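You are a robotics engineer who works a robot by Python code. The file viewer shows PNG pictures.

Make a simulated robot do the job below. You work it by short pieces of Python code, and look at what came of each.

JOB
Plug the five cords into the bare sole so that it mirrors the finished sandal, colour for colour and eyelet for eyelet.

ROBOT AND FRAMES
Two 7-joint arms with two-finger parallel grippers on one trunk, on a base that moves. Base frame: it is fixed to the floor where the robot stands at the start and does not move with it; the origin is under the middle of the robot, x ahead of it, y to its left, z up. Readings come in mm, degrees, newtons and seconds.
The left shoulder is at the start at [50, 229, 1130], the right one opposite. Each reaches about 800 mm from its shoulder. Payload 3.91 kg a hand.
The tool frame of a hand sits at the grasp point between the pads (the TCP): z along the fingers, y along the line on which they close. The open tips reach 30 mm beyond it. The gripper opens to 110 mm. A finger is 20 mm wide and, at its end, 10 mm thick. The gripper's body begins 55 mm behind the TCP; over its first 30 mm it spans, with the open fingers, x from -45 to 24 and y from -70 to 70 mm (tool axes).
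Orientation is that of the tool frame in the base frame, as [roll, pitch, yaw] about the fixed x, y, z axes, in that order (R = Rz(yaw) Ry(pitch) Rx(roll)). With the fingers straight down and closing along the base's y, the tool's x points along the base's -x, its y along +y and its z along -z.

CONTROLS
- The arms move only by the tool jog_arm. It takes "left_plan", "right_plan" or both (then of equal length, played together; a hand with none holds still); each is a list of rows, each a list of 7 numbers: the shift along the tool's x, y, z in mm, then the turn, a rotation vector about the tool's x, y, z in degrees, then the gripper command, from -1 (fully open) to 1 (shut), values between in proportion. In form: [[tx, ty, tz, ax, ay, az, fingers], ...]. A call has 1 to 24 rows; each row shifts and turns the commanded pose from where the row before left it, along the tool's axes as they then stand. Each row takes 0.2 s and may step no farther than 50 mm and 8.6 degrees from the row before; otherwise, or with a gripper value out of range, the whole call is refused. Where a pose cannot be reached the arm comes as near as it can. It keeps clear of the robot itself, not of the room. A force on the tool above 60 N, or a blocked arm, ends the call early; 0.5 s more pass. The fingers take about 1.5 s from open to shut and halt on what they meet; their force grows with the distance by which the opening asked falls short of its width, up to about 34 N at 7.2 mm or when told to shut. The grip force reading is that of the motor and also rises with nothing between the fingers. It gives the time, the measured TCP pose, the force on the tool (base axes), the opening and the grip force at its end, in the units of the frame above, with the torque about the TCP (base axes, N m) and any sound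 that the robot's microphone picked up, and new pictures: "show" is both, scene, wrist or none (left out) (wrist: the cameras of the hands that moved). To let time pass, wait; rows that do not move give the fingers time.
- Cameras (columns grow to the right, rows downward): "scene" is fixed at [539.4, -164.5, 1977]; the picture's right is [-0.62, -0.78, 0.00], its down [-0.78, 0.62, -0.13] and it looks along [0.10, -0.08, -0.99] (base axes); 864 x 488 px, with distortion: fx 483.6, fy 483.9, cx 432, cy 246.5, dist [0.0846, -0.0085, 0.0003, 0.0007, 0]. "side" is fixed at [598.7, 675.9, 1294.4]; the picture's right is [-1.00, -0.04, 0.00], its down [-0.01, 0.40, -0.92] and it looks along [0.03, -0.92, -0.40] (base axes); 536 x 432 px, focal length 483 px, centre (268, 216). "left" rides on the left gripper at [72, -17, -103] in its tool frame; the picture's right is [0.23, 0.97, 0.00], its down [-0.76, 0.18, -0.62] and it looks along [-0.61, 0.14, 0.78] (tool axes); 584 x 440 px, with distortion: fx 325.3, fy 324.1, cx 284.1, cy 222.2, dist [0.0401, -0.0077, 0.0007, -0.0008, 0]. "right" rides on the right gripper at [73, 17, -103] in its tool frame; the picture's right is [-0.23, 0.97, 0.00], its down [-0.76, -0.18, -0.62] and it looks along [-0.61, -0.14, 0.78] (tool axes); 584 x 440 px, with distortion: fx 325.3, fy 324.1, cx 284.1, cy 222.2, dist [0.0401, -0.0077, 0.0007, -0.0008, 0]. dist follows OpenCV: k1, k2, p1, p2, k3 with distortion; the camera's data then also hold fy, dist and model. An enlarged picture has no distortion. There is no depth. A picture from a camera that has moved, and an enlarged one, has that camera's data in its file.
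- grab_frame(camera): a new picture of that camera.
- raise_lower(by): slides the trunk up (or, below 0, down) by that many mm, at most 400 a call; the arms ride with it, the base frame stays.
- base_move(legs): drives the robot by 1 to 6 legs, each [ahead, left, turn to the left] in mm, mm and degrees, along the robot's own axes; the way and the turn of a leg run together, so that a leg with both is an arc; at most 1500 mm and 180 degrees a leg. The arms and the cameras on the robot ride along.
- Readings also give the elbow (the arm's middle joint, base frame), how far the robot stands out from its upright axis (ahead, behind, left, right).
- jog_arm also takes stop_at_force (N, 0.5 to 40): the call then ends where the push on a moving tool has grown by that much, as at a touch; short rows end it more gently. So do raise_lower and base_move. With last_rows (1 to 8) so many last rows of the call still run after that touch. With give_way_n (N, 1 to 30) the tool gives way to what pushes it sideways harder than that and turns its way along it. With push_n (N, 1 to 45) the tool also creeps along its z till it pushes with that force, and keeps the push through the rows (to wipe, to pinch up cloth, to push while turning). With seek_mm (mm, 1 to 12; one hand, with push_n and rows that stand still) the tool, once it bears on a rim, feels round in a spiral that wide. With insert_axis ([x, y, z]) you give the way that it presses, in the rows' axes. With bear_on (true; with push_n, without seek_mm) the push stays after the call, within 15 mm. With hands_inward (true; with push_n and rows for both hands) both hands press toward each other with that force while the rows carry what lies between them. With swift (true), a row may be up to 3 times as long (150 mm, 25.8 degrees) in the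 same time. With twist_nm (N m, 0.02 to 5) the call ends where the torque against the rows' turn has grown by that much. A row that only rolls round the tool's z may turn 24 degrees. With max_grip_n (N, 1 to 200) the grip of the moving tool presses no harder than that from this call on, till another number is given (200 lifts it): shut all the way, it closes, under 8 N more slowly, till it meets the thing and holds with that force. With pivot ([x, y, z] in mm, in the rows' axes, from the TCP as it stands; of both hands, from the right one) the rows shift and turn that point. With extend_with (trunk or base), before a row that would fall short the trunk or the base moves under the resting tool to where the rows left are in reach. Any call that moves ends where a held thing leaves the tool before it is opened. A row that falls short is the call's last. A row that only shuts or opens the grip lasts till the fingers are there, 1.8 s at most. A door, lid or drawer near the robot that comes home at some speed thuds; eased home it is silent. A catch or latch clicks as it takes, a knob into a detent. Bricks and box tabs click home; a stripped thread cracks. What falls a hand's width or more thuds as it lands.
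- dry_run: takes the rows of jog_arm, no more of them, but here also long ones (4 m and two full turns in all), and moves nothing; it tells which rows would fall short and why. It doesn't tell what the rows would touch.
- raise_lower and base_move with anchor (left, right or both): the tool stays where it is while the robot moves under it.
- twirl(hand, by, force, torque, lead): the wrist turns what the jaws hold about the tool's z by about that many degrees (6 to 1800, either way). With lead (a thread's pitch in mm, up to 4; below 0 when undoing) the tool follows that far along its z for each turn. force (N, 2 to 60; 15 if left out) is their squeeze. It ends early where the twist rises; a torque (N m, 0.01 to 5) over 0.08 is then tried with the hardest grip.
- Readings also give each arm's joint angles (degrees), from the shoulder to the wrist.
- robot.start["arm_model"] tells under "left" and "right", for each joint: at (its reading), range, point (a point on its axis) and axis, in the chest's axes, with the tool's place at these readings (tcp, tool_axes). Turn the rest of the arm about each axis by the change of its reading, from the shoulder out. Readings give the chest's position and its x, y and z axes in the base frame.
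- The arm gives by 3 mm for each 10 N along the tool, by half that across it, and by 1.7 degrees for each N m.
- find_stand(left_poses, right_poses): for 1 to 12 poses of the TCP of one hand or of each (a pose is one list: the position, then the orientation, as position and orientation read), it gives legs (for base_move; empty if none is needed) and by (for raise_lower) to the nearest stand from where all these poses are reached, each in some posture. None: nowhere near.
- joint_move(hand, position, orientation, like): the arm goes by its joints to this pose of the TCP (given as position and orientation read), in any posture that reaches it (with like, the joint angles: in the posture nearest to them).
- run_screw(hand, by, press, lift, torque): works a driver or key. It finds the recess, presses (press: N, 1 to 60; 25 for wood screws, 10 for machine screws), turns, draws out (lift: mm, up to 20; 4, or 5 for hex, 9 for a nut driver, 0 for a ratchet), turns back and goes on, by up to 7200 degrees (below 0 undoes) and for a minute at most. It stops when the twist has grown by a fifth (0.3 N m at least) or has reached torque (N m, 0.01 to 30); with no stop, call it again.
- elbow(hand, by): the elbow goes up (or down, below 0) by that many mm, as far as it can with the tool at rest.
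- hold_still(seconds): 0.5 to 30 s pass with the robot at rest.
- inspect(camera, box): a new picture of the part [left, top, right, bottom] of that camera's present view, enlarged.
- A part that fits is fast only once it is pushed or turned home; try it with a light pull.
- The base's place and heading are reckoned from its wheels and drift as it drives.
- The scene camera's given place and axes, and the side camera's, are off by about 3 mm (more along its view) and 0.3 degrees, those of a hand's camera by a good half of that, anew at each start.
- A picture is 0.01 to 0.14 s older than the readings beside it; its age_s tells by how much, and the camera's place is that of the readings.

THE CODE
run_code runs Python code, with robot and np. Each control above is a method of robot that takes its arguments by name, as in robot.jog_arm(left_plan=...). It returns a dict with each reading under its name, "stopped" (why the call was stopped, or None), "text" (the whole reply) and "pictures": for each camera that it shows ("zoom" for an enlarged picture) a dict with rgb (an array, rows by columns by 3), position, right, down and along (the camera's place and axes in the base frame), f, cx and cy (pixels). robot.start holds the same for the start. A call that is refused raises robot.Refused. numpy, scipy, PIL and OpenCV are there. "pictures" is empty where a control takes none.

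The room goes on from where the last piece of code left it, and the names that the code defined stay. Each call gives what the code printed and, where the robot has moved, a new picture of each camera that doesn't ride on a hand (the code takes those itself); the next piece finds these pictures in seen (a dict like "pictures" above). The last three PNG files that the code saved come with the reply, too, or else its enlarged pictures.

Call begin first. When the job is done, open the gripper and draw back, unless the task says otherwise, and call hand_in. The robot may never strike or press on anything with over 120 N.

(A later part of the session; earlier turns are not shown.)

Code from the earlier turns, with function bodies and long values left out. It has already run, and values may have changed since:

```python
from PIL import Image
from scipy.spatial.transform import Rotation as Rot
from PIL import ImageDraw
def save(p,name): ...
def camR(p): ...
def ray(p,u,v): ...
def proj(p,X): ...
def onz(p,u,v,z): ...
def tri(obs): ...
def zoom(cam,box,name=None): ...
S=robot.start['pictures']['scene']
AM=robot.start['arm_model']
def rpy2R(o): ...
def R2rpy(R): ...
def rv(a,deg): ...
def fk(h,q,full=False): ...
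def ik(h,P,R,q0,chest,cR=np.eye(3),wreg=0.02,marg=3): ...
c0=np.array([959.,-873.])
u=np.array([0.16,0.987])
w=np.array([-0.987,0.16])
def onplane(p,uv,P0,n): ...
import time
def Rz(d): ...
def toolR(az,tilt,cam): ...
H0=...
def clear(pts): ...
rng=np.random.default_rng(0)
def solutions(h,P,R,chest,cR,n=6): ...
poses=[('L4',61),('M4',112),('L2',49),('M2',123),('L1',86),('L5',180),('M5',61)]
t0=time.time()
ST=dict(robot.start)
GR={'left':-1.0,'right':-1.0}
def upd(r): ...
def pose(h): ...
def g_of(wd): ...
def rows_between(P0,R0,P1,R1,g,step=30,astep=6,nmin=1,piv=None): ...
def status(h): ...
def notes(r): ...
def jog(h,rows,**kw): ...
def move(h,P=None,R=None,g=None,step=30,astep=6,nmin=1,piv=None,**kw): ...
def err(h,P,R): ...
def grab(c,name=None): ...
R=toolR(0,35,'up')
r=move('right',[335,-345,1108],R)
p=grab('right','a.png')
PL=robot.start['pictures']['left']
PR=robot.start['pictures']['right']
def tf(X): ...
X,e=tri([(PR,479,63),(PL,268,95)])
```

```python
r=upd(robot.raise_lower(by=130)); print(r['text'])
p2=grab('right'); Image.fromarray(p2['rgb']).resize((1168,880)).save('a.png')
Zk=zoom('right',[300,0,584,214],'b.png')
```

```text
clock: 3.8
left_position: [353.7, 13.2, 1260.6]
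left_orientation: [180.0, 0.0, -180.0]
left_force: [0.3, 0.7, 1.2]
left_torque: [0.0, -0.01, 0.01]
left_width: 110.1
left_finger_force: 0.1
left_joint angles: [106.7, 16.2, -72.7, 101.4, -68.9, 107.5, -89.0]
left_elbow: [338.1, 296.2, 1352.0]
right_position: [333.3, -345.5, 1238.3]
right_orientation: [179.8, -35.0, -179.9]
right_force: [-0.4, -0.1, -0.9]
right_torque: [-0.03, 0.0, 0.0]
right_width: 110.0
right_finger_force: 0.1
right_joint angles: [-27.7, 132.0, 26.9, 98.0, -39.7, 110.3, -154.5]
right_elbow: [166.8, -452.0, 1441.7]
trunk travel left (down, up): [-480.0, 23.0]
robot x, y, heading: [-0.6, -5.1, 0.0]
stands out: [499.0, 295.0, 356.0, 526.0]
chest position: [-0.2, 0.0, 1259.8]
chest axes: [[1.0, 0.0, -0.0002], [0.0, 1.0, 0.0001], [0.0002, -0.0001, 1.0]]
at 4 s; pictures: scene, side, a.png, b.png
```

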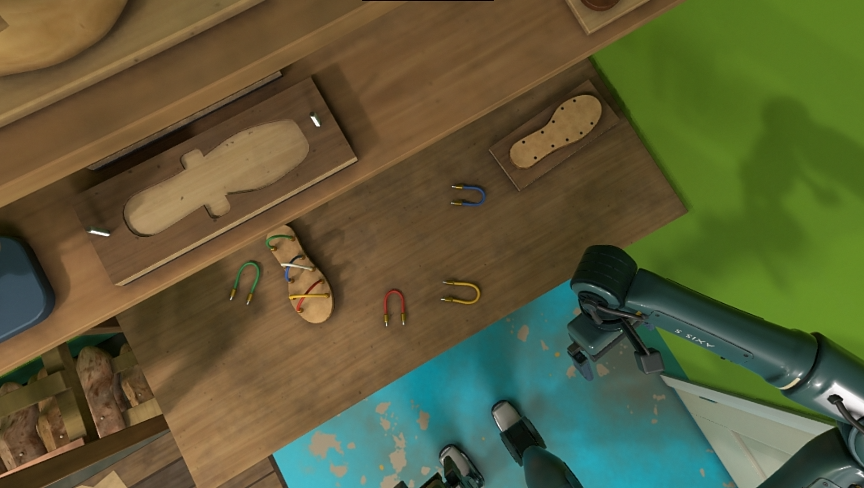

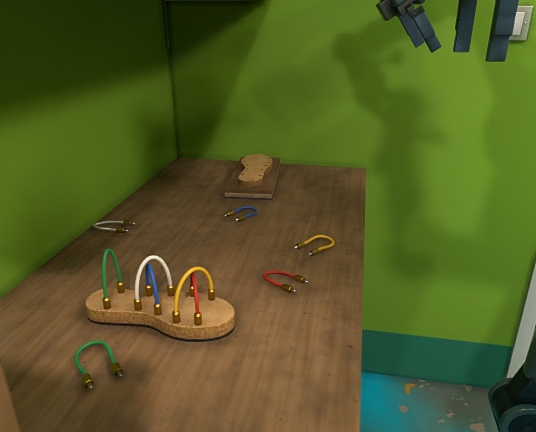

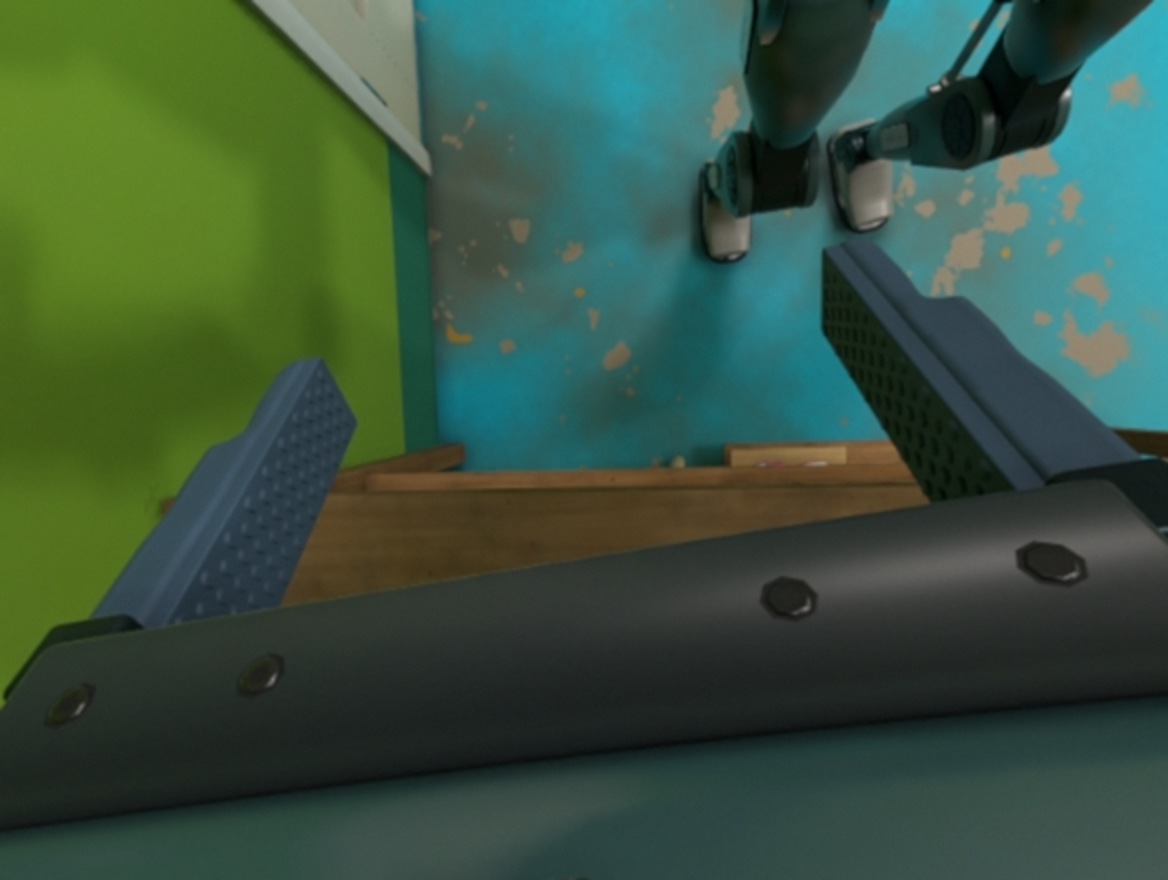

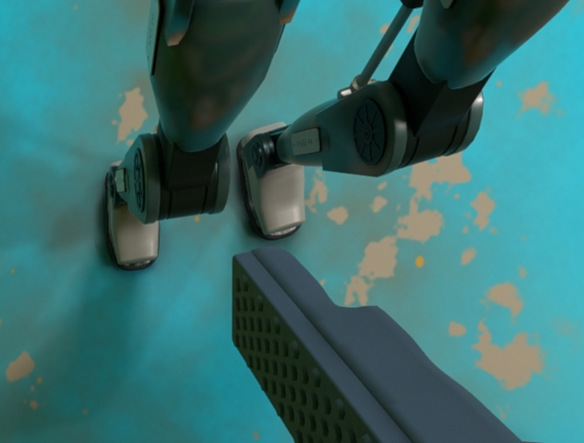

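```python
def t2w(d,l): return np.array([343.,-786.])-w*d+u*l
poses=[('L4',65),('L4',90),('M4',140),('L2',60),('L2',85),('M2',130),('L1',90)]
def best(h,P,R,chest,cR,n=6):
    s=solutions(h,P,R,chest,cR,n); s.sort(key=lambda a:-min(a[0],a[1]/6)); return s
t0=time.time()
for h,d,l,hd in [('right',-200,580,0),('right',-235,520,20),('right',-200,680,0),('left',-225,420,-15),('left',-255,420,-30),('left',-275,430,-50)]:
    chest=np.r_[t2w(d,l),1250.]; cR=Rz(hd-9.2); print(h,d,l,hd,chest)
    for k,az in poses:
        R=toolR(az,45,'down'); P=np.r_[H0[k],882]-22*R[:,2]
        s=best(h,P,R,chest,cR,5)
        print('  ',k,az,len(s),(round(s[0][0]),round(s[0][1]),s[0][2].round(),tf(s[0][3]).round()) if s else '')
print(time.time()-t0)
```

```text
right -200 580 0 [ 238.4  -181.54 1250.  ]
   L4 65 4 (17, 171, array([ 33.,  -1.,  16.,  69., -55., -98.,  84.]), array([ 33., 352., 999.]))
   L4 90 2 (17, 126, array([ 50.,  50., -73.,  88.,  27., -98., 121.]), array([  19.,  126., 1118.]))
   M4 140 4 (50, 171, array([ 15.,  36., -14.,  91.,   6., -65.,  48.]), array([ -68.,  171., 1010.]))
   L2 60 3 (14, 171, array([  75.,   31., -107.,   64., -115.,  101.,  -30.]), array([ 116.,  210., 1172.]))
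   L2 85 3 (12, 154, array([ 23., -11.,  11.,  84., -58., -90.,  70.]), array([-13., 406., 976.]))
   M2 130 3 (37, 144, array([ 12.,  19., -10.,  99., -14., -78.,  52.]), array([-71., 252., 966.]))
   L1 90 3 (11, 143, array([  20.,    1.,  -12.,   87.,  -41., -104.,   80.]), array([-26., 348., 965.]))
right -235 520 20 [ 194.25 -235.16 1250.  ]
   L4 65 5 (16, 171, array([ 33.,  -7.,  48.,  82., -73., -89.,  76.]), array([ 52., 405., 998.]))
   L4 90 5 (16, 131, array([   8.,   12.,   19.,   98.,  144.,   99., -108.]), array([-31., 277., 953.]))
   M4 140 5 (17, 135, array([ 17.,  -6.,  49., 102., -16., -63.,  -2.]), array([-20., 372., 957.]))
   L2 60 4 (13, 171, array([ 34., -10.,  40.,  77., -74., -99.,  87.]), array([  52.,  423., 1005.]))
   L2 85 4 (22, 150, array([  82.,   55., -121.,   94., -120.,   93.,  -25.]), array([ 150.,  156., 1213.]))
   M2 130 4 (35, 127, array([ -0.,  13.,  13., 108., -21., -80.,  49.]), array([-67., 257., 949.]))
   L1 90 4 (3, 135, array([  13.,   10.,   -1.,   96.,  -37., -112.,   86.]), array([-10., 300., 957.]))
right -200 680 0 [ 254.4   -82.84 1250.  ]
   L4 65 3 (29, 171, array([  76.,   46., -111.,   60., -121.,   86.,  -48.]), array([  69.,  240., 1187.]))
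   L4 90 2 (26, 157, array([ 26.,   3.,  28.,  80., -45., -75.,  52.]), array([ -0., 427., 979.]))
   M4 140 5 (59, 171, array([ 14.,  36.,   2.,  80.,  14., -56.,  28.]), array([ -68.,  270., 1011.]))
   L2 60 3 (21, 149, array([  83.,   36., -126.,   60., -105.,   87.,  -37.]), array([ 108.,  283., 1208.]))
   L2 85 4 (22, 171, array([ 62.,  51., -88.,  81.,  36., -93., 126.]), array([  37.,  224., 1150.]))
   M2 130 4 (45, 171, array([ 11.,  34.,  -8.,  93.,   1., -70.,  53.]), array([ -81.,  279., 1001.]))
   L1 90 3 (16, 147, array([ 21.,  -7.,  16.,  88., -53., -84.,  61.]), array([-23., 486., 969.]))
left -225 420 -15 [ 188.12 -335.46 1250.  ]
   L4 65 4 (15, 171, array([  70.,   -8., -101.,   27.,  -45.,   49.,  101.]), array([ 140.,  492., 1141.]))
   L4 90 3 (26, 171, array([ 64.,   3., -89.,  57.,  80., -32., -17.]), array([ 151.,  553., 1113.]))
   M4 140 4 (13, 171, array([ 60., -10., -81.,  46.,  21., -48.,  58.]), array([ 117.,  492., 1099.]))
   L2 60 2 (26, 171, array([ 56.,   3., -59.,  44., -90.,  65., 105.]), array([ 136.,  562., 1083.]))
   L2 85 4 (34, 171, array([ 46.,  11., -57.,  69.,  66., -52., -35.]), array([ 113.,  609., 1042.]))
   M2 130 4 (30, 171, array([ 44.,   7., -62.,  75.,  16., -54.,  37.]), array([ 101.,  589., 1033.]))
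   L1 90 3 (24, 171, array([  34.,   14.,  -44.,   81., -125.,   58.,  148.]), array([  75.,  643., 1007.]))
left -255 420 -30 [ 158.51 -330.66 1250.  ]
   L4 65 1 (40, 171, array([ 57.,  17., -65.,  51., -84.,  53., 118.]), array([ 162.,  527., 1092.]))
   L4 90 1 (46, 171, array([ 54.,  23., -71.,  71.,  65., -38., -10.]), array([ 163.,  565., 1082.]))
   M4 140 4 (33, 171, array([ 49.,  10., -60.,  63.,  11., -57.,  54.]), array([ 129.,  503., 1057.]))
   L2 60 3 (52, 171, array([ 56.,  29., -68.,  60., -75.,  56., 110.]), array([ 174.,  589., 1099.]))
   L2 85 4 (20, 171, array([  41.,   31.,  -53.,   80., -111.,   47.,  152.]), array([ 140.,  625., 1052.]))
   M2 130 3 (34, 160, array([ 26.,  11., -30.,  86.,   7., -60.,  20.]), array([ 56., 561., 982.]))
   L1 90 5 (54, 171, array([ 42.,  43., -62.,  90.,  68., -39., -16.]), array([ 147.,  682., 1079.]))
left -275 430 -50 [ 140.38 -317.59 1250.  ]
   L4 65 3 (33, 170, array([ 28.,  14.,   7.,  72.,  50., -82., -65.]), array([ 91., 467., 993.]))
   L4 90 5 (56, 171, array([ 45.,  52., -66.,  88.,  60., -32.,   5.]), array([ 208.,  570., 1110.]))
   M4 140 4 (47, 171, array([ 28.,  24., -26.,  82.,   2., -64.,  44.]), array([ 118.,  499., 1004.]))
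   L2 60 4 (57, 171, array([ 32.,  53., -42.,  77., -79.,  54., 115.]), array([ 192.,  603., 1091.]))
   L2 85 5 (50, 171, array([ 10.,  38., -10.,  94.,  61., -56., -31.]), array([ 119.,  613., 1012.]))
   M2 130 3 (44, 171, array([ 13.,  36., -21., 100.,  13., -60.,  37.]), array([ 116.,  593., 1005.]))
   L1 90 4 (42, 167, array([ 20.,  69., -47., 102.,  68., -26.,  -5.]), array([ 186.,  679., 1137.]))
15.347808599472046
at 4 s; pictures: none, as the robot has not moved
```

```python
Rd=toolR(0,0,'up'); print(Rd)
def dry(h,P,R,step=30,astep=6):
    P0,R0=pose(h); rows=rows_between(P0,R0,np.array(P,float),R,GR[h],1e4,1e3,12)
    r=robot.dry_run(**{h+'_plan':rows}); print('dry:',r['text']); return r
dry('right',[330,-260,1060],Rd); dry('left',[290,280,1060],Rd)
```

```text
[[-1.  0. -0.]
 [ 0.  1. -0.]
 [ 0. -0. -1.]]
dry: every row is in reach
dry: every row is in reach
at 4 s; pictures: scene, side
```

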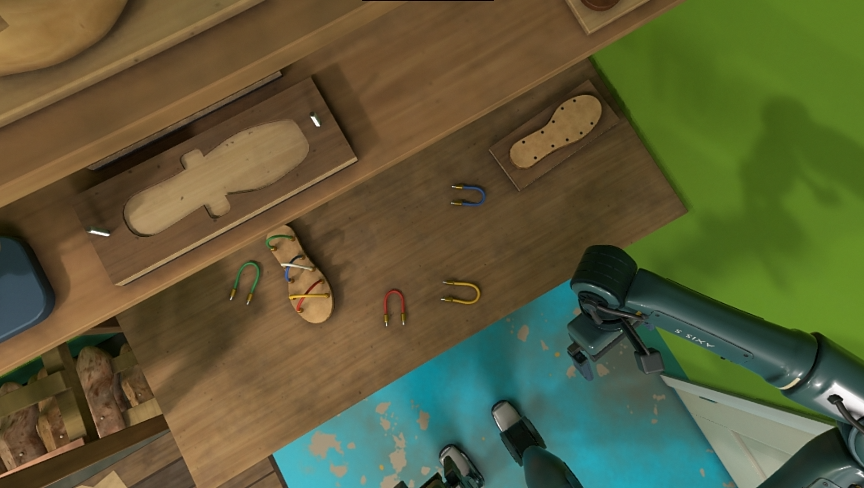

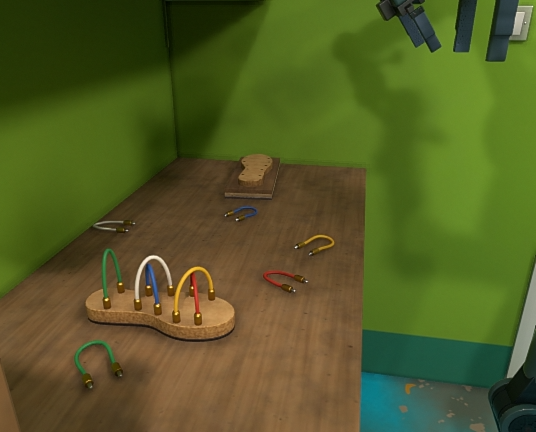

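```python
move('left',[290,280,1060],Rd); status('left')
move('right',[330,-260,1060],Rd); status('right'); print(ST['chest position'],ST['stands out'])
```

```text
>> left joints allow a turn about the tool's z of: [50.0, -290.0]
left P [ 287.8  279.7 1059. ] o [-179.9, 0.0, -180.0] F [-0.9, 0.4, 0.4] T [-0.06, -0.02, 0.0] w 110.1 gf 0.0 
    q [87.0, 80.0, -89.6, 140.5, -92.2, 88.7, -119.6] elb [124.2, 532.6, 1256.5] stop None t 6.7
  >> right joints allow a turn about the tool's z of: [300.0, -50.0]
right P [ 328.6 -260.3 1058.5] o [-179.8, 0.1, -179.8] F [-0.2, 1.3, -0.2] T [-0.01, -0.06, 0.03] w 110.0 gf 0.0 
    q [-35.4, 129.4, 22.6, 133.1, -77.8, 55.5, -120.9] elb [184.2, -465.5, 1415.5] stop None t 8.6
[0.4, 0.5, 1259.9] [376.0, 295.0, 591.0, 536.0]
at 9 s; pictures: scene, side
```

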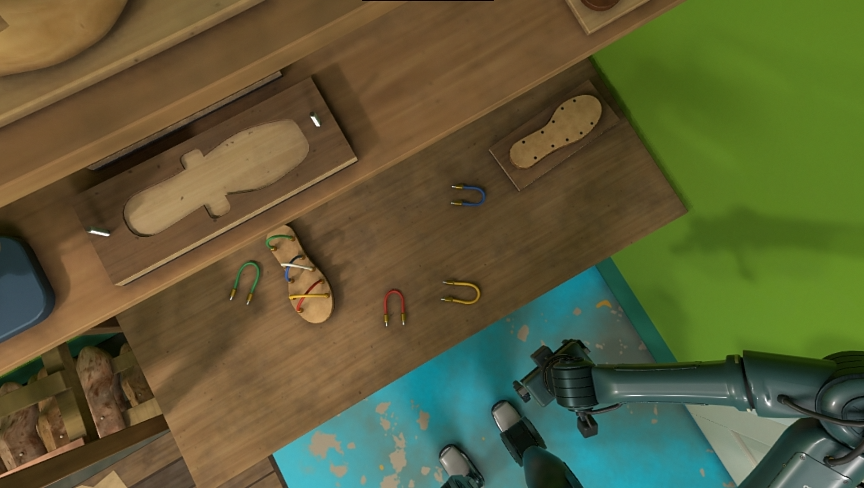

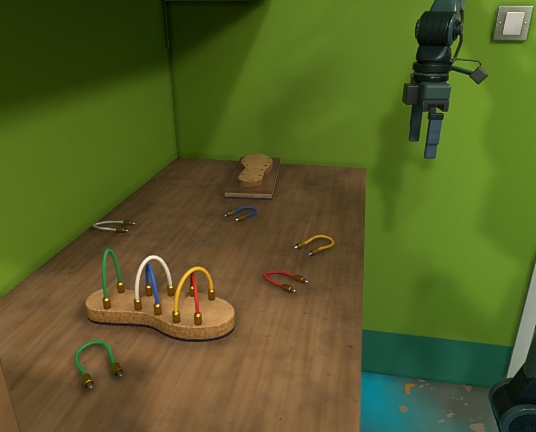

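```python
r=upd(robot.elbow(hand='right',by=-230)); notes(r); status('right')
r=upd(robot.elbow(hand='left',by=-120)); notes(r); status('left')
print(ST['stands out'])
r=upd(robot.base_move(legs=[[150,-75,0],[0,0,-9.2]],stop_at_force=10)); print(r['text'])
```

```text
>> right hand out of reach, approached as far as the arm can: row 1
right P [ 328.8 -260.7 1060.7] o [-179.8, 0.1, -179.8] F [0.3, -0.2, -0.2] T [-0.06, 0.04, -0.03] w 110.0 gf 0.1 
    q [-64.6, 111.9, 59.0, 133.0, -88.4, 78.5, -117.8] elb [172.8, -512.0, 1308.1] stop None t 10.1
left P [ 288.6  279.1 1060.8] o [-179.7, 0.0, -180.0] F [0.5, -0.7, 0.3] T [-0.02, -0.01, 0.0] w 110.1 gf 0.0 
    q [23.2, 63.6, -18.0, 140.4, -100.4, 112.9, -122.3] elb [123.8, 499.3, 1137.0] stop None t 12.2
[374.0, 295.0, 576.0, 577.0]
clock: 17.6
left_position: [477.5, 155.9, 1060.4]
left_orientation: [180.0, -0.1, 171.0]
left_force: [0.3, 0.2, -0.7]
left_torque: [0.02, -0.01, 0.0]
left_width: 110.1
left_finger_force: 0.0
left_joint angles: [23.5, 63.7, -18.3, 140.4, -100.4, 113.0, -122.2]
left_elbow: [350.2, 401.0, 1134.7]
right_position: [431.0, -383.0, 1059.4]
right_orientation: [-179.9, 0.3, 171.1]
right_force: [0.4, -0.6, -0.1]
right_torque: [0.0, 0.02, 0.02]
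right_width: 110.0
right_finger_force: 0.0
right_joint angles: [-63.0, 112.1, 57.6, 133.1, -87.8, 78.2, -117.9]
right_elbow: [240.0, -605.5, 1310.3]
trunk travel left (down, up): [-480.0, 23.0]
robot x, y, heading: [147.6, -75.8, -9.3]
stands out: [374.0, 295.0, 576.0, 577.0]
chest position: [148.7, -74.5, 1260.5]
chest axes: [[0.9876, -0.1571, 0.0], [0.1571, 0.9876, 0.0001], [0.0, -0.0001, 1.0]]
at 18 s; pictures: scene, side
```

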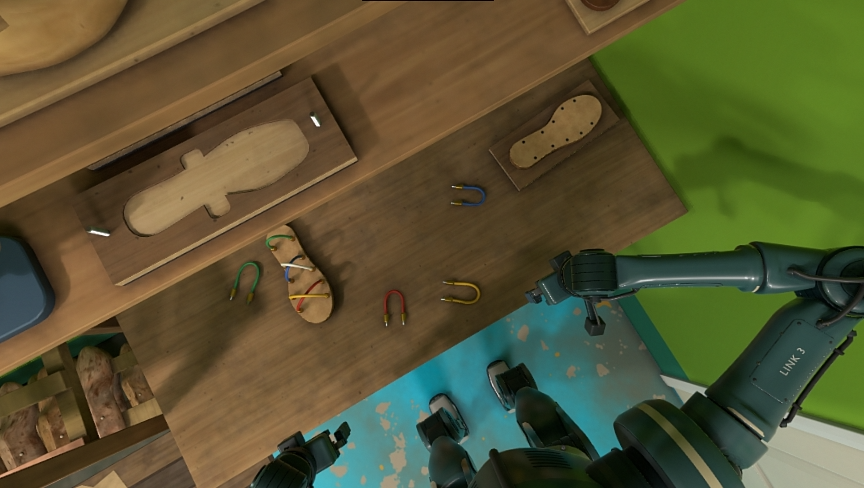

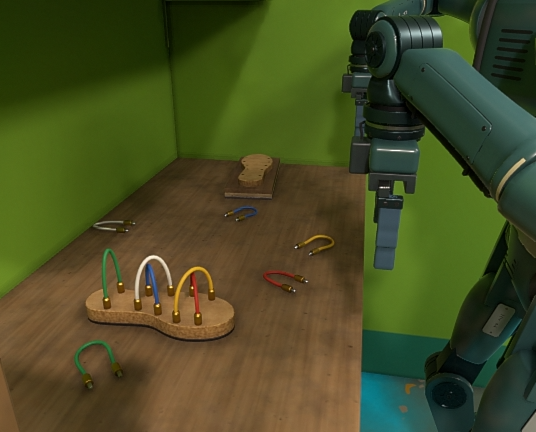

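```python
def chest(): 
    return np.array(ST['chest position'],float),np.array(ST['chest axes'],float).T
ch,cR=chest(); print(fk('right',ST['right_joint angles'])[0]@cR.T+ch, pose('right')[0])
P=np.array([470,-370,1050.]); R=Rz(-9)@Rd
q,e=ik('right',P,R,np.array([40,55,-40,125,-90,100,-120.]),ch,cR,wreg=0.01); print(q,e)
q0=np.array(ST['right_joint angles'])
for s in np.linspace(0,1,9):
    Pp,Rr,pts=fk('right',q0+(q-q0)*s,True); print((cR@Pp+ch).round(),(cR@pts[3]+ch).round())
```

```text
[ 431.88 -382.95 1059.98] [ 431.  -383.  1059.4]
[  48.09   55.03  -45.16  125.55 -104.25  109.5  -121.14] 0.0006602756891301087
[ 432. -383. 1060.] [ 239. -605. 1311.]
[ 424. -438. 1068.] [ 195. -613. 1311.]
[ 410. -474. 1069.] [ 158. -617. 1294.]
[ 400. -490. 1062.] [ 135. -618. 1263.]
[ 398. -488. 1050.] [ 129. -615. 1226.]
[ 407. -470. 1038.] [ 143. -610. 1188.]
[ 425. -440. 1033.] [ 174. -602. 1158.]
[ 447. -405. 1037.] [ 219. -590. 1142.]
[ 470. -370. 1050.] [ 272. -575. 1145.]
at 18 s; pictures: none, as the robot has not moved
```

```python
r=upd(robot.joint_move(hand='right',position=P.tolist(),orientation=R2rpy(R).tolist(),like=q.tolist())); notes(r); status('right')
r=upd(robot.base_move(legs=[[95,0,0]],stop_at_force=10)); print(r['text'])
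```

```text
right P [ 469.9 -369.2 1050. ] o [179.9, -0.1, 171.2] F [-0.5, 0.5, 0.9] T [0.01, 0.01, 0.02] w 110.0 gf 0.1 
    q [48.8, 55.4, -46.1, 125.6, -103.9, 109.0, -121.1] elb [272.5, -574.5, 1147.5] stop None t 21.9
clock: 24.6
left_position: [493.7, 153.2, 1060.8]
left_orientation: [180.0, -0.1, 171.0]
left_force: [-0.5, -0.5, 0.8]
left_torque: [-0.02, -0.01, 0.0]
left_width: 110.1
left_finger_force: 0.0
left_joint angles: [23.6, 63.9, -18.5, 140.4, -100.3, 112.7, -122.2]
left_elbow: [368.4, 399.7, 1137.2]
right_position: [485.5, -372.1, 1049.1]
right_orientation: [179.8, -0.1, 171.1]
right_force: [1.2, 0.4, 0.2]
right_torque: [0.0, 0.04, 0.0]
right_width: 110.0
right_finger_force: 0.1
right_joint angles: [48.8, 55.4, -46.0, 125.6, -103.9, 109.0, -121.1]
right_elbow: [287.3, -578.1, 1145.1]
trunk travel left (down, up): [-480.0, 23.0]
robot x, y, heading: [164.7, -79.4, -9.0]
stands out: [410.0, 295.0, 577.0, 547.0]
chest position: [163.3, -77.6, 1260.0]
chest axes: [[0.9876, -0.1568, 0.0], [0.1568, 0.9876, 0.0], [0.0, 0.0, 1.0]]
stops so far: 1
stopped in leg 1: the robot was blocked (the scanner: something stands in the base's way); the commanded pose is now the measured one
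at 25 s; pictures: scene, side
```

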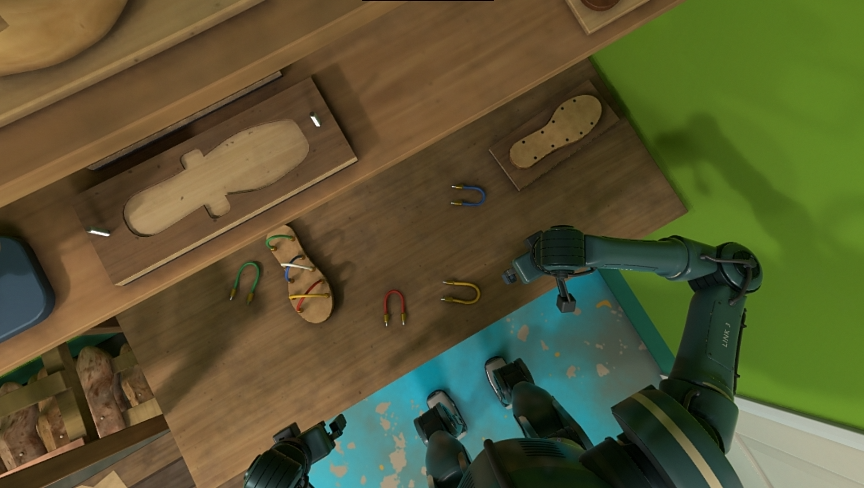

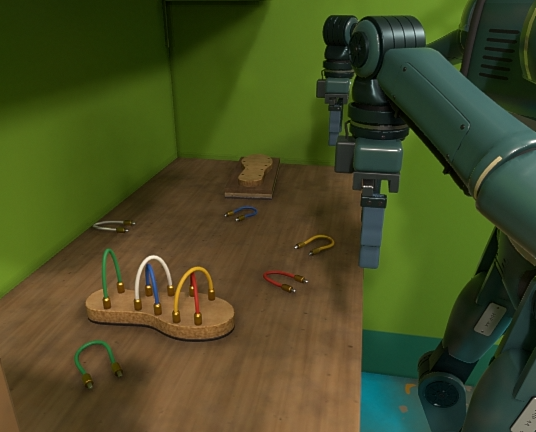

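```python
Zg=zoom('scene',[215,250,285,315],'a.png'); Zgd=zoom('side',[55,325,145,400],'b.png')
for tilt in (35,45):
    R=toolR(122,tilt,'down'); P=np.array([829,150,828])-26*R[:,2]
    for dz in (0,-80):
        ch,cR=chest(); q,e=ik('left',P,R,np.array(ST['left_joint angles']),ch+[0,0,dz],cR); print(tilt,dz,q.round(),round(e,1),(cR@fk('left',q,True)[2][3]+ch+[0,0,dz]).round())
```

```text
35 0 [  77.   33. -144.   40. -161.  -37. -104.] 21.1 [ 527.  257. 1186.]
35 -80 [  99.   46. -144.   82. -102.    5. -169.] 74.9 [ 504.  317. 1198.]
45 0 [  74.   35. -137.   39. -161.  -40. -108.] 0.1 [ 519.  268. 1175.]
45 -80 [  90.   42. -144.   56. -161.  -36. -106.] 9.2 [ 515.  300. 1165.]
at 25 s; pictures: a.png, b.png
```

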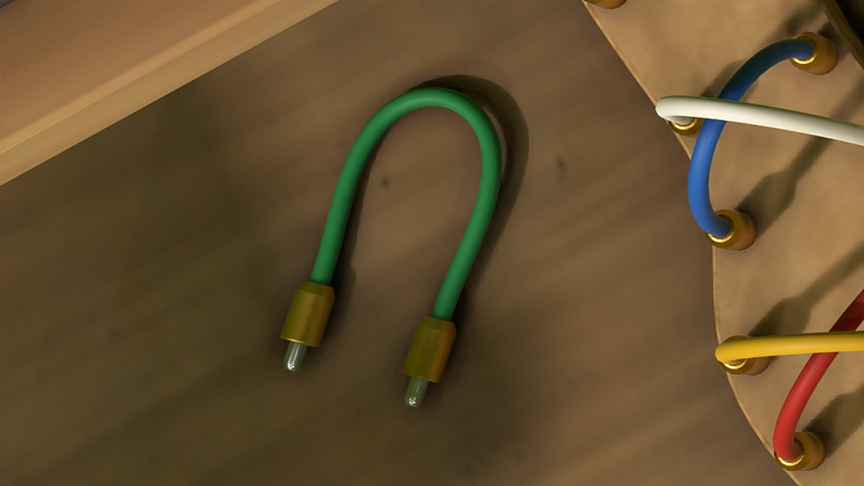

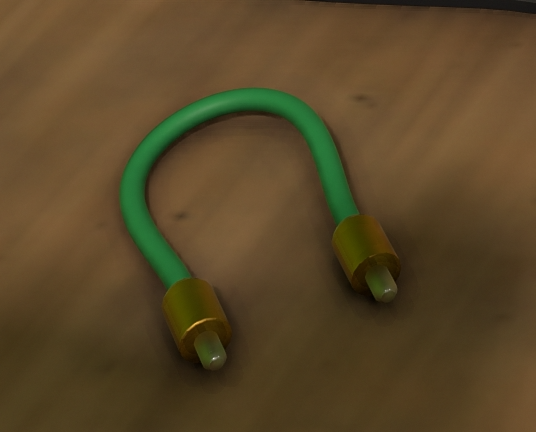

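```python
tip1,e1=tri([(Zg,291,371),(Zgd,216,363)]); tip2,e2=tri([(Zg,412,406),(Zgd,388,296)]); print(tip1,e1,tip2,e2)
zc=828
a1=onz(Zg,322,283,zc); b1=onz(Zg,299,341,zc); t1=onz(Zg,290,372,zc)
a2=onz(Zg,443,319,zc); b2=onz(Zg,421,378,zc); t2=onz(Zg,412,407,zc)
print(a1,b1,t1,np.linalg.norm(a1-b1),np.linalg.norm(t1-b1)); print(a2,b2,t2,np.linalg.norm(a2-b2),np.linalg.norm(t2-b2))
print('dia',np.linalg.norm(onz(Zg,288,314,zc)-onz(Zg,327,328,zc)),'pin',np.linalg.norm(onz(Zg,286,351,zc)-onz(Zg,304,357,zc)),'cord',np.linalg.norm(onz(Zg,319,240,zc)-onz(Zg,341,246,zc)))
d=t2-a2; print(np.degrees(np.arctan2(d[1],d[0])))
ch,cR=chest()
for tilt in (25,35,45):
  for cam in('down','up'):
    R=toolR(122,tilt,cam); P=np.array([829,150,828])-26*R[:,2]
    for dz in (0,-80):
        s=best('left',P,R,ch+[0,0,dz],cR,8); print(tilt,cam,dz,[(round(a[0]),a[2].round(),a[3].round()) for a in s[:2]])
```

```text
[850.61 188.33 826.81] [0.95, 0.95] [818.07 165.02 826.63] [0.81, 0.81]
[865.65 164.12 828.  ] [855.38 180.31 828.  ] [849.27 188.12 828.  ] 19.1707924475063 9.925522708770645
[832.87 141.   828.  ] [822.23 157.15 828.  ] [816.67 164.62 828.  ] 19.34013493062213 9.316422410685332
dia 13.194690317292094 pin 6.029601538026282 cord 7.25869605840844
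124.45102334900486
25 down 0 [(37, array([ 51.,  31., -45.,  39.,  74., -63., -58.]), array([ 491.,  251., 1100.])), (37, array([ 52.,  32., -50.,  39.,  78., -61., -57.]), array([ 492.,  255., 1105.]))]
25 down -80 [(27, array([ 45.,  19.,   1.,  54.,  35., -88., -59.]), array([483., 207., 987.])), (35, array([ 47.,  30., -23.,  54.,  57., -80., -51.]), array([ 482.,  256., 1010.]))]
25 up 0 [(35, array([  73.,   35., -112.,   39.,  -47.,   44.,  -63.]), array([ 522.,  260., 1174.])), (37, array([ 62.,  36., -80.,  39., -76.,  52., -57.]), array([ 506.,  266., 1139.]))]
25 up -80 [(52, array([ 75.,  44., -94.,  54., -71.,  53., -47.]), array([ 505.,  304., 1118.])), (52, array([ 69.,  44., -82.,  54., -80.,  57., -46.]), array([ 500.,  304., 1099.]))]
35 down 0 [(39, array([ 61.,  39., -85.,  41., 122., -45., -70.]), array([ 495.,  285., 1138.])), (39, array([ 44.,  30., -29.,  41.,  74., -62., -67.]), array([ 471.,  255., 1076.]))]
35 down -80 [(39, array([  79.,   47., -108.,   57.,  -48.,   42.,  118.]), array([ 499.,  319., 1132.])), (36, array([ 41.,  27.,  -7.,  57.,  55., -79., -59.]), array([464., 246., 982.]))]
35 up 0 [(23, array([ 74.,   3., 124.,  41., -66., -65.,  67.]), array([ 544.,  126., 1165.])), (39, array([ 56.,  39., -72.,  41., -69.,  48., -67.]), array([ 488.,  283., 1124.]))]
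35 up -80 [(42, array([  78.,   48., -105.,   57.,  -50.,   42.,  -60.]), array([ 497.,  320., 1127.])), (55, array([ 65.,  48., -79.,  57., -71.,  50., -54.]), array([ 483.,  323., 1089.]))]
45 down 0 [(26, array([  70.,   38., -121.,   39.,    0.,   40.,   79.]), array([ 508.,  280., 1162.])), (27, array([ 68.,   4., 115.,  39., 135.,  72.,  63.]), array([ 533.,  137., 1136.]))]
45 down -80 [(34, array([ 65.,  51., -86.,  57., 130., -42., -70.]), array([ 474.,  335., 1091.])), (22, array([ 51.,  -0.,  56.,  57.,   5., -93., -91.]), array([495., 118., 992.]))]
45 up 0 [(37, array([ 45.,  36., -46.,  39., -76.,  52., -78.]), array([ 467.,  279., 1087.])), (37, array([ 45.,  36., -44.,  39., -77.,  53., -78.]), array([ 466.,  277., 1085.]))]
45 up -80 [(32, array([  80.,   49., -115.,   57.,  -22.,   36.,  -83.]), array([ 493.,  327., 1132.])), (22, array([  82.,   -1.,  121.,   57.,  123.,   78., -121.]), array([ 553.,  105., 1128.]))]
at 25 s; pictures: none, as the robot has not moved
```

```python
Rg=toolR(124,25,'up'); Fg=np.array([827.5,149,828.])
move('left',[560,220,1030],Rz(60)@Rd,g=g_of(34)); status('left')
Ph=Fg-26*Rg[:,2]+[0,0,75]
dry('left',Ph,Rg)
move('left',[720,200,1000],Rg); status('left')
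dry('left',Ph,Rg)
```

```text
>> left joints allow a turn about the tool's z of: [100.0, -250.0] | stops so far: 1
left P [ 561.1  221.1 1029.8] o [179.9, -0.3, -119.7] F [-0.3, 0.6, -0.1] T [-0.04, 0.02, 0.02] w 34.1 gf 0.2 
    q [22.7, 76.0, -24.6, 123.5, -101.2, 96.0, -72.3] elb [344.7, 430.7, 1192.7] stop None t 27.4
dry: every row is in reach
  >> left joints allow a turn about the tool's z of: [140.0, -230.0] | stops so far: 1
left P [718.3 197.7 999.6] o [-179.5, -25.2, -56.6] F [-1.2, 0.5, -0.4] T [0.01, -0.04, -0.01] w 34.1 gf 0.0 
    q [30.7, 54.8, -22.2, 92.7, -107.1, 81.6, -31.7] elb [395.1, 369.4, 1113.4] stop None t 30.3
dry: every row is in reach
at 30 s; pictures: scene, side
```

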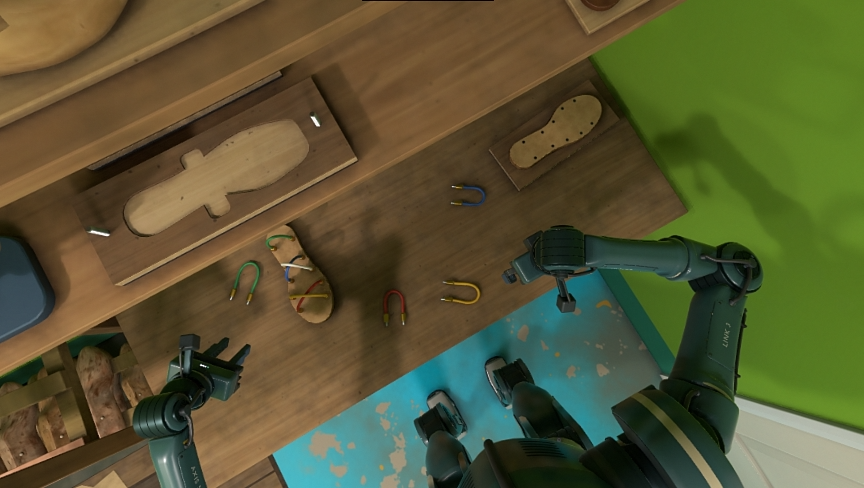

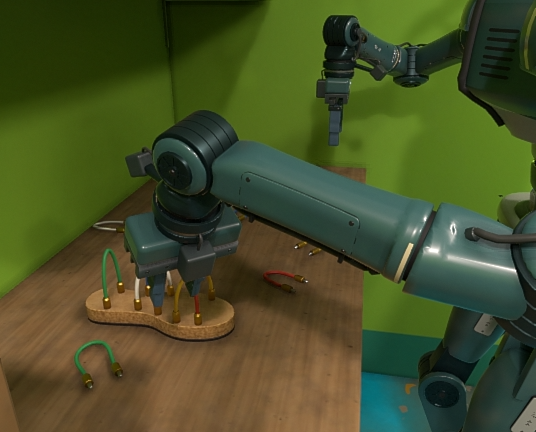

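```python
def settle(h,P,R,tol=0.5,n=3,**kw):
    for i in range(n):
        e,a=err(h,P,R)
        if np.linalg.norm(e)<tol and np.linalg.norm(a)<0.4: break
        move(h,P,R,nmin=2,**kw)
    e,a=err(h,P,R); print('  err',e,a)
def notes(r):
    ls=[l for l in r['text'].split('\n') if not any(l.startswith(s) for s in('left_','right_','clock','trunk travel','robot x','stands out','chest','stops so far')) and 'joints allow' not in l]
    if ls: print('  >>',' | '.join(ls))
pa=grab('left')
move('left',[800,175,980],Rg); move('left',Ph,Rg); print(err('left',Ph,Rg)); settle('left',Ph,Rg); status('left')
pb=grab('left'); 
def show(p,name,pts=None,sc=2,r=4):
    im=Image.fromarray(p['rgb']); im=im.resize((int(im.width*sc),int(im.height*sc)),Image.LANCZOS); d=ImageDraw.Draw(im)
    if pts is not None:
        for uv in np.atleast_2d(proj(p,pts)):
            x,y=(uv+.5)*sc-.5; d.line([x-r,y,x+r,y],fill=(255,0,255)); d.line([x,y-r,x,y+r],fill=(255,0,255))
    im.save(name)
show(pa,'a.png',[a1,t1,a2,t2],1.5); show(pb,'b.png',[a1,t1,a2,t2])
```

```text
(array([1.94, 2.99, 0.64]), array([-0.08, -0.06,  0.2 ]))
  err [1.34 1.59 1.04] [-0.03 -0.13  0.14]
left P [822.7 159.7 927.6] o [-179.9, -25.1, -55.9] F [0.3, -1.1, 0.2] T [-0.03, 0.0, 0.01] w 34.1 gf 0.1 
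    q [48.2, 34.4, -32.2, 56.0, -116.4, 74.9, -46.1] elb [479.2, 273.5, 1097.5] stop None t 33.9
at 34 s; pictures: scene, side, a.png, b.png
```

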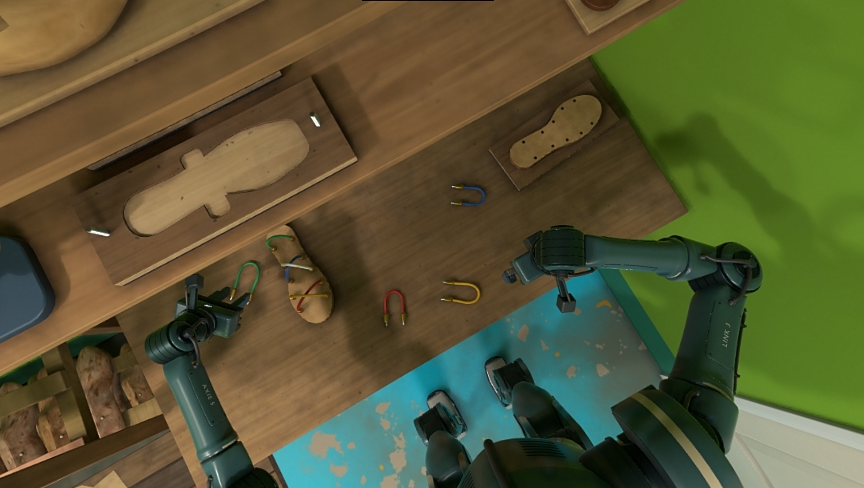

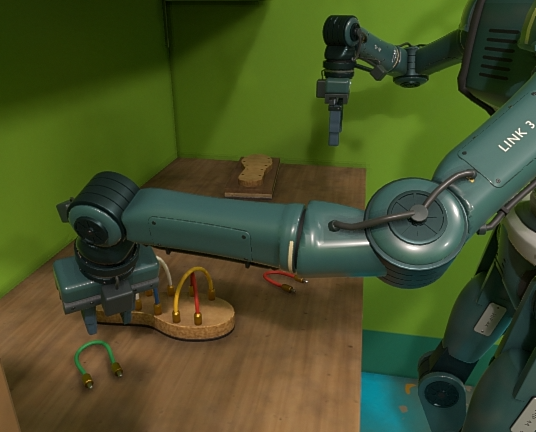

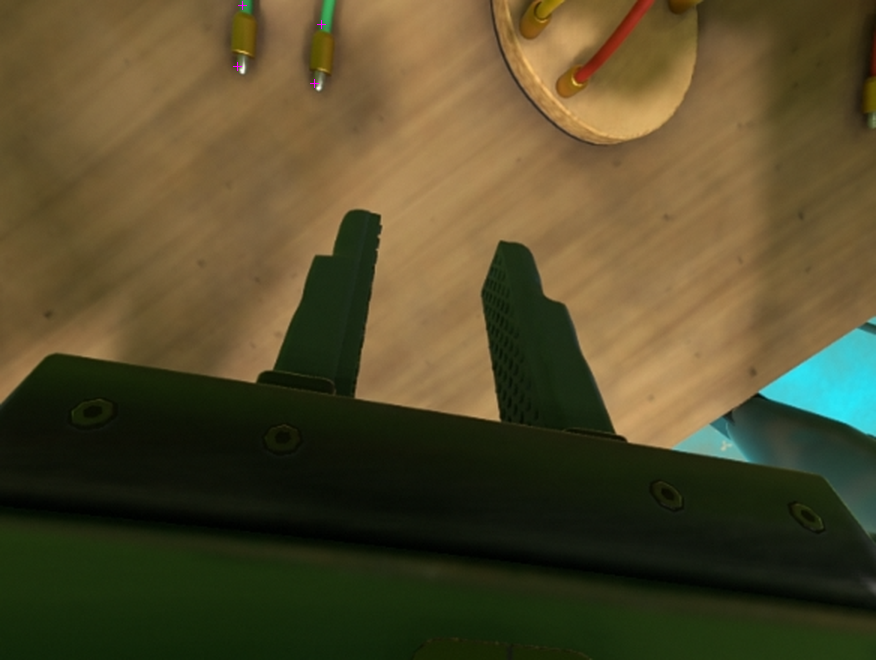

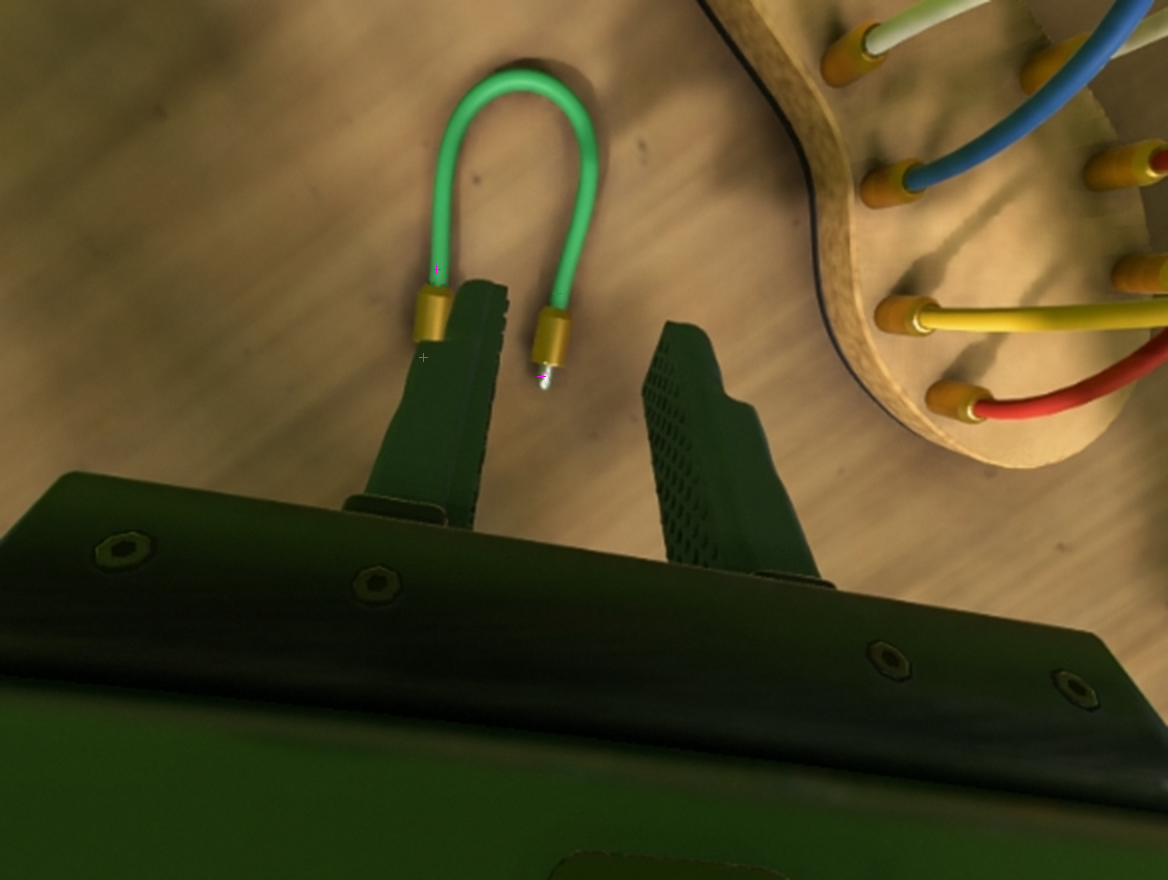

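```python
def s2(x,y,sc): return ((x+.5)/sc-.5,(y+.5)/sc-.5)
print(tri([(pa,*s2(319,91,1.5)),(pb,*s2(544,389,2))]), tri([(pa,*s2(323,31,1.5)),(pb,*s2(557,309,2))]), tri([(pa,*s2(244,14,1.5)),(pb,*s2(436,287,2))]))
print(onz(pb,*s2(544,389,2),828),onz(pb,*s2(557,309,2),828))
h='left'
def step(h,d,n=1,z=1,**kw):
    P0,R0=pose(h); t=R0.T@np.array(d,float)/n
    rows=[[*map(float,t),0,0,0,GR[h]] for i in range(n)]+[[0,0,0,0,0,0,GR[h]]]*z
    r=jog(h,rows,**kw); return pose(h)[0]-P0
for d in [(0,0,0),(0,0,0),(1,0,0),(1,0,0),(1,0,0),(-1,0,0),(-1,0,0),(-1,0,0),(0,0,0),(0,0,-1),(0,0,-1),(0,0,-3),(0,3,0),(0,-3,0),(0,0,0)]:
    print(d,step(h,d),pose(h)[0],ST['chest position'],ST['clock'])
```

```text
(array([812.73, 166.3 , 828.16]), [0.69, 0.69]) (array([829.44, 144.06, 832.23]), [0.77, 0.77]) (array([861.64, 167.5 , 831.25]), [0.63, 0.63])
[812.95 166.95 828.  ] [829.33 144.67 828.  ]
(0, 0, 0) [-1.2  0.9 -2.1] [821.5 160.6 925.5] [164.5, -77.1, 1259.8] 34.5
(0, 0, 0) [ 0.3 -0.3  0.1] [821.8 160.3 925.6] [164.6, -77.2, 1259.8] 35.0
(1, 0, 0) [-0.4 -0.9  1. ] [821.4 159.4 926.6] [164.6, -77.2, 1259.8] 35.5
(1, 0, 0) [ 2.6 -0.2  0.1] [824.  159.2 926.7] [164.6, -77.2, 1259.8] 36.0
(1, 0, 0) [-0.1  0.  -0.1] [823.9 159.2 926.6] [164.6, -77.2, 1259.8] 36.5
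(-1, 0, 0) [0.1 0.  0.1] [824.  159.2 926.7] [164.6, -77.2, 1259.8] 37.0
(-1, 0, 0) [-1.4 -0.3 -0.7] [822.6 158.9 926. ] [164.5, -77.2, 1259.8] 37.5
(-1, 0, 0) [-1.9 -0.3  0.9] [820.7 158.6 926.9] [164.5, -77.2, 1259.8] 38.0
(0, 0, 0) [0.  0.  0.1] [820.7 158.6 927. ] [164.6, -77.2, 1259.8] 38.5
(0, 0, -1) [ 0.   0.9 -1.7] [820.7 159.5 925.3] [164.6, -77.2, 1259.8] 39.0
(0, 0, -1) [ 0.4 -0.7 -0.3] [821.1 158.8 925. ] [164.6, -77.2, 1259.8] 39.5
(0, 0, -3) [ 0.2  0.3 -2.1] [821.3 159.1 922.9] [164.6, -77.2, 1259.8] 40.0
(0, 3, 0) [-0.7  2.6 -0.2] [820.6 161.7 922.7] [164.5, -77.1, 1259.8] 40.5
(0, -3, 0) [-0.1 -2.7 -1.1] [820.5 159.  921.6] [164.6, -77.3, 1259.8] 41.0
(0, 0, 0) [ 0.1 -0.1  0.2] [820.6 158.9 921.8] [164.6, -77.2, 1259.8] 41.5
at 42 s; pictures: scene, side
```

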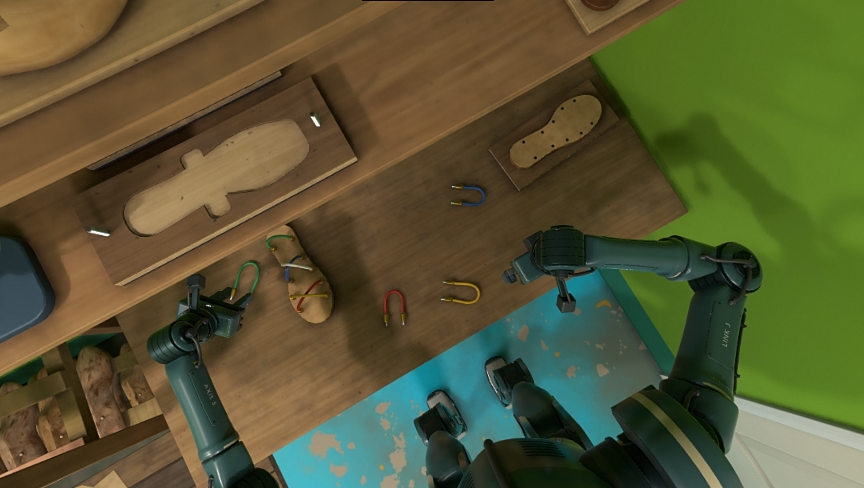

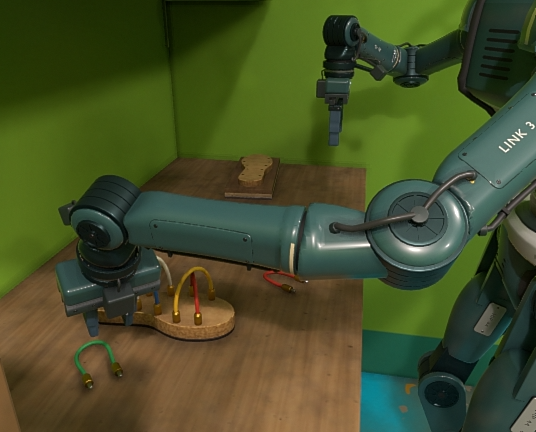

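```python
CMD={h:pose(h) for h in('left','right')}
def sync(h): CMD[h]=pose(h)
def jog(h,rows,**kw):
    r=None
    for i in range(0,len(rows),24):
        ch_=rows[i:i+24]
        r=upd(robot.jog_arm(**{h+'_plan':ch_},**kw)); notes(r)
        P,R=CMD[h]
        for row in ch_:
            P=P+R@np.array(row[:3]); R=R@Rot.from_rotvec(row[3:6],degrees=True).as_matrix()
        CMD[h]=(P,R); GR[h]=ch_[-1][6]
        if r['stopped'] or 'push_n' in kw or 'give_way_n' in kw: sync(h)
        if r['stopped']: break
        if 'out of reach' in r['text']: print('OUT OF REACH',err(h,*CMD[h])); sync(h); break
    return r
def move(h,P=None,R=None,g=None,step=30,astep=6,nmin=1,piv=None,z=1,**kw):
    P0,R0=CMD[h]; P=P0 if P is None else np.array(P,float); R=R0 if R is None else R
    g=GR[h] if g is None else g
    return jog(h,rows_between(P0,R0,P,R,g,step,astep,nmin,piv)+[[0,0,0,0,0,0,g]]*z,**kw)
def rel(h,d,**kw): return move(h,CMD[h][0]+np.array(d,float),**kw)
def grip(h,wd,**kw):
    g=1.0 if wd<=0 else g_of(wd)
    return jog(h,[[0,0,0,0,0,0,g]]*2,**kw)
def fix(h,P,R,tol=0.7):
    e,a=err(h,P,R)
    if np.linalg.norm(e)>tol or np.linalg.norm(a)>0.5:
        Pc,Rc=CMD[h]; move(h,Pc-e,Rot.from_rotvec(-a,degrees=True).as_matrix()@Rc,z=2)
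        CMD[h]=(np.array(P,float),R)
    print('  err',*err(h,P,R))
Rg=toolR(126,25,'up')
move('left',[818.6,159.1,868],Rg,step=15); print(err('left',*CMD['left']))
pc=grab('left'); show(pc,'a.png',[[829.4,144.5,828],[812.9,166.7,828]])
r=rel('left',[0,0,-22],step=2,stop_at_force=3); status('left')
zoom('side',[55,310,165,400],'b.png')
```

```text
(array([1.1, 1.5, 1. ]), array([ 0.38,  0.16, -0.46]))
  >> stopped in row 11 (left hand): the force on the tool changed by as much as was asked; the commanded pose now lies on the row's line, as far along as the tool got
left P [819.4 157.9 851.1] o [-179.9, -24.6, -54.5] F [-0.2, 0.1, 0.5] T [-0.05, -0.01, -0.03] w 34.1 gf 0.4 
    q [46.2, 29.8, -34.1, 44.3, -116.5, 65.3, -52.0] elb [477.0, 249.8, 1083.3] stop stopped in row 11 (left hand): the force on the tool changed by as much as was asked; the commanded pose now lies on the row's line, as far along as the tool got t 45.5
at 46 s; pictures: scene, side, a.png, b.png
```

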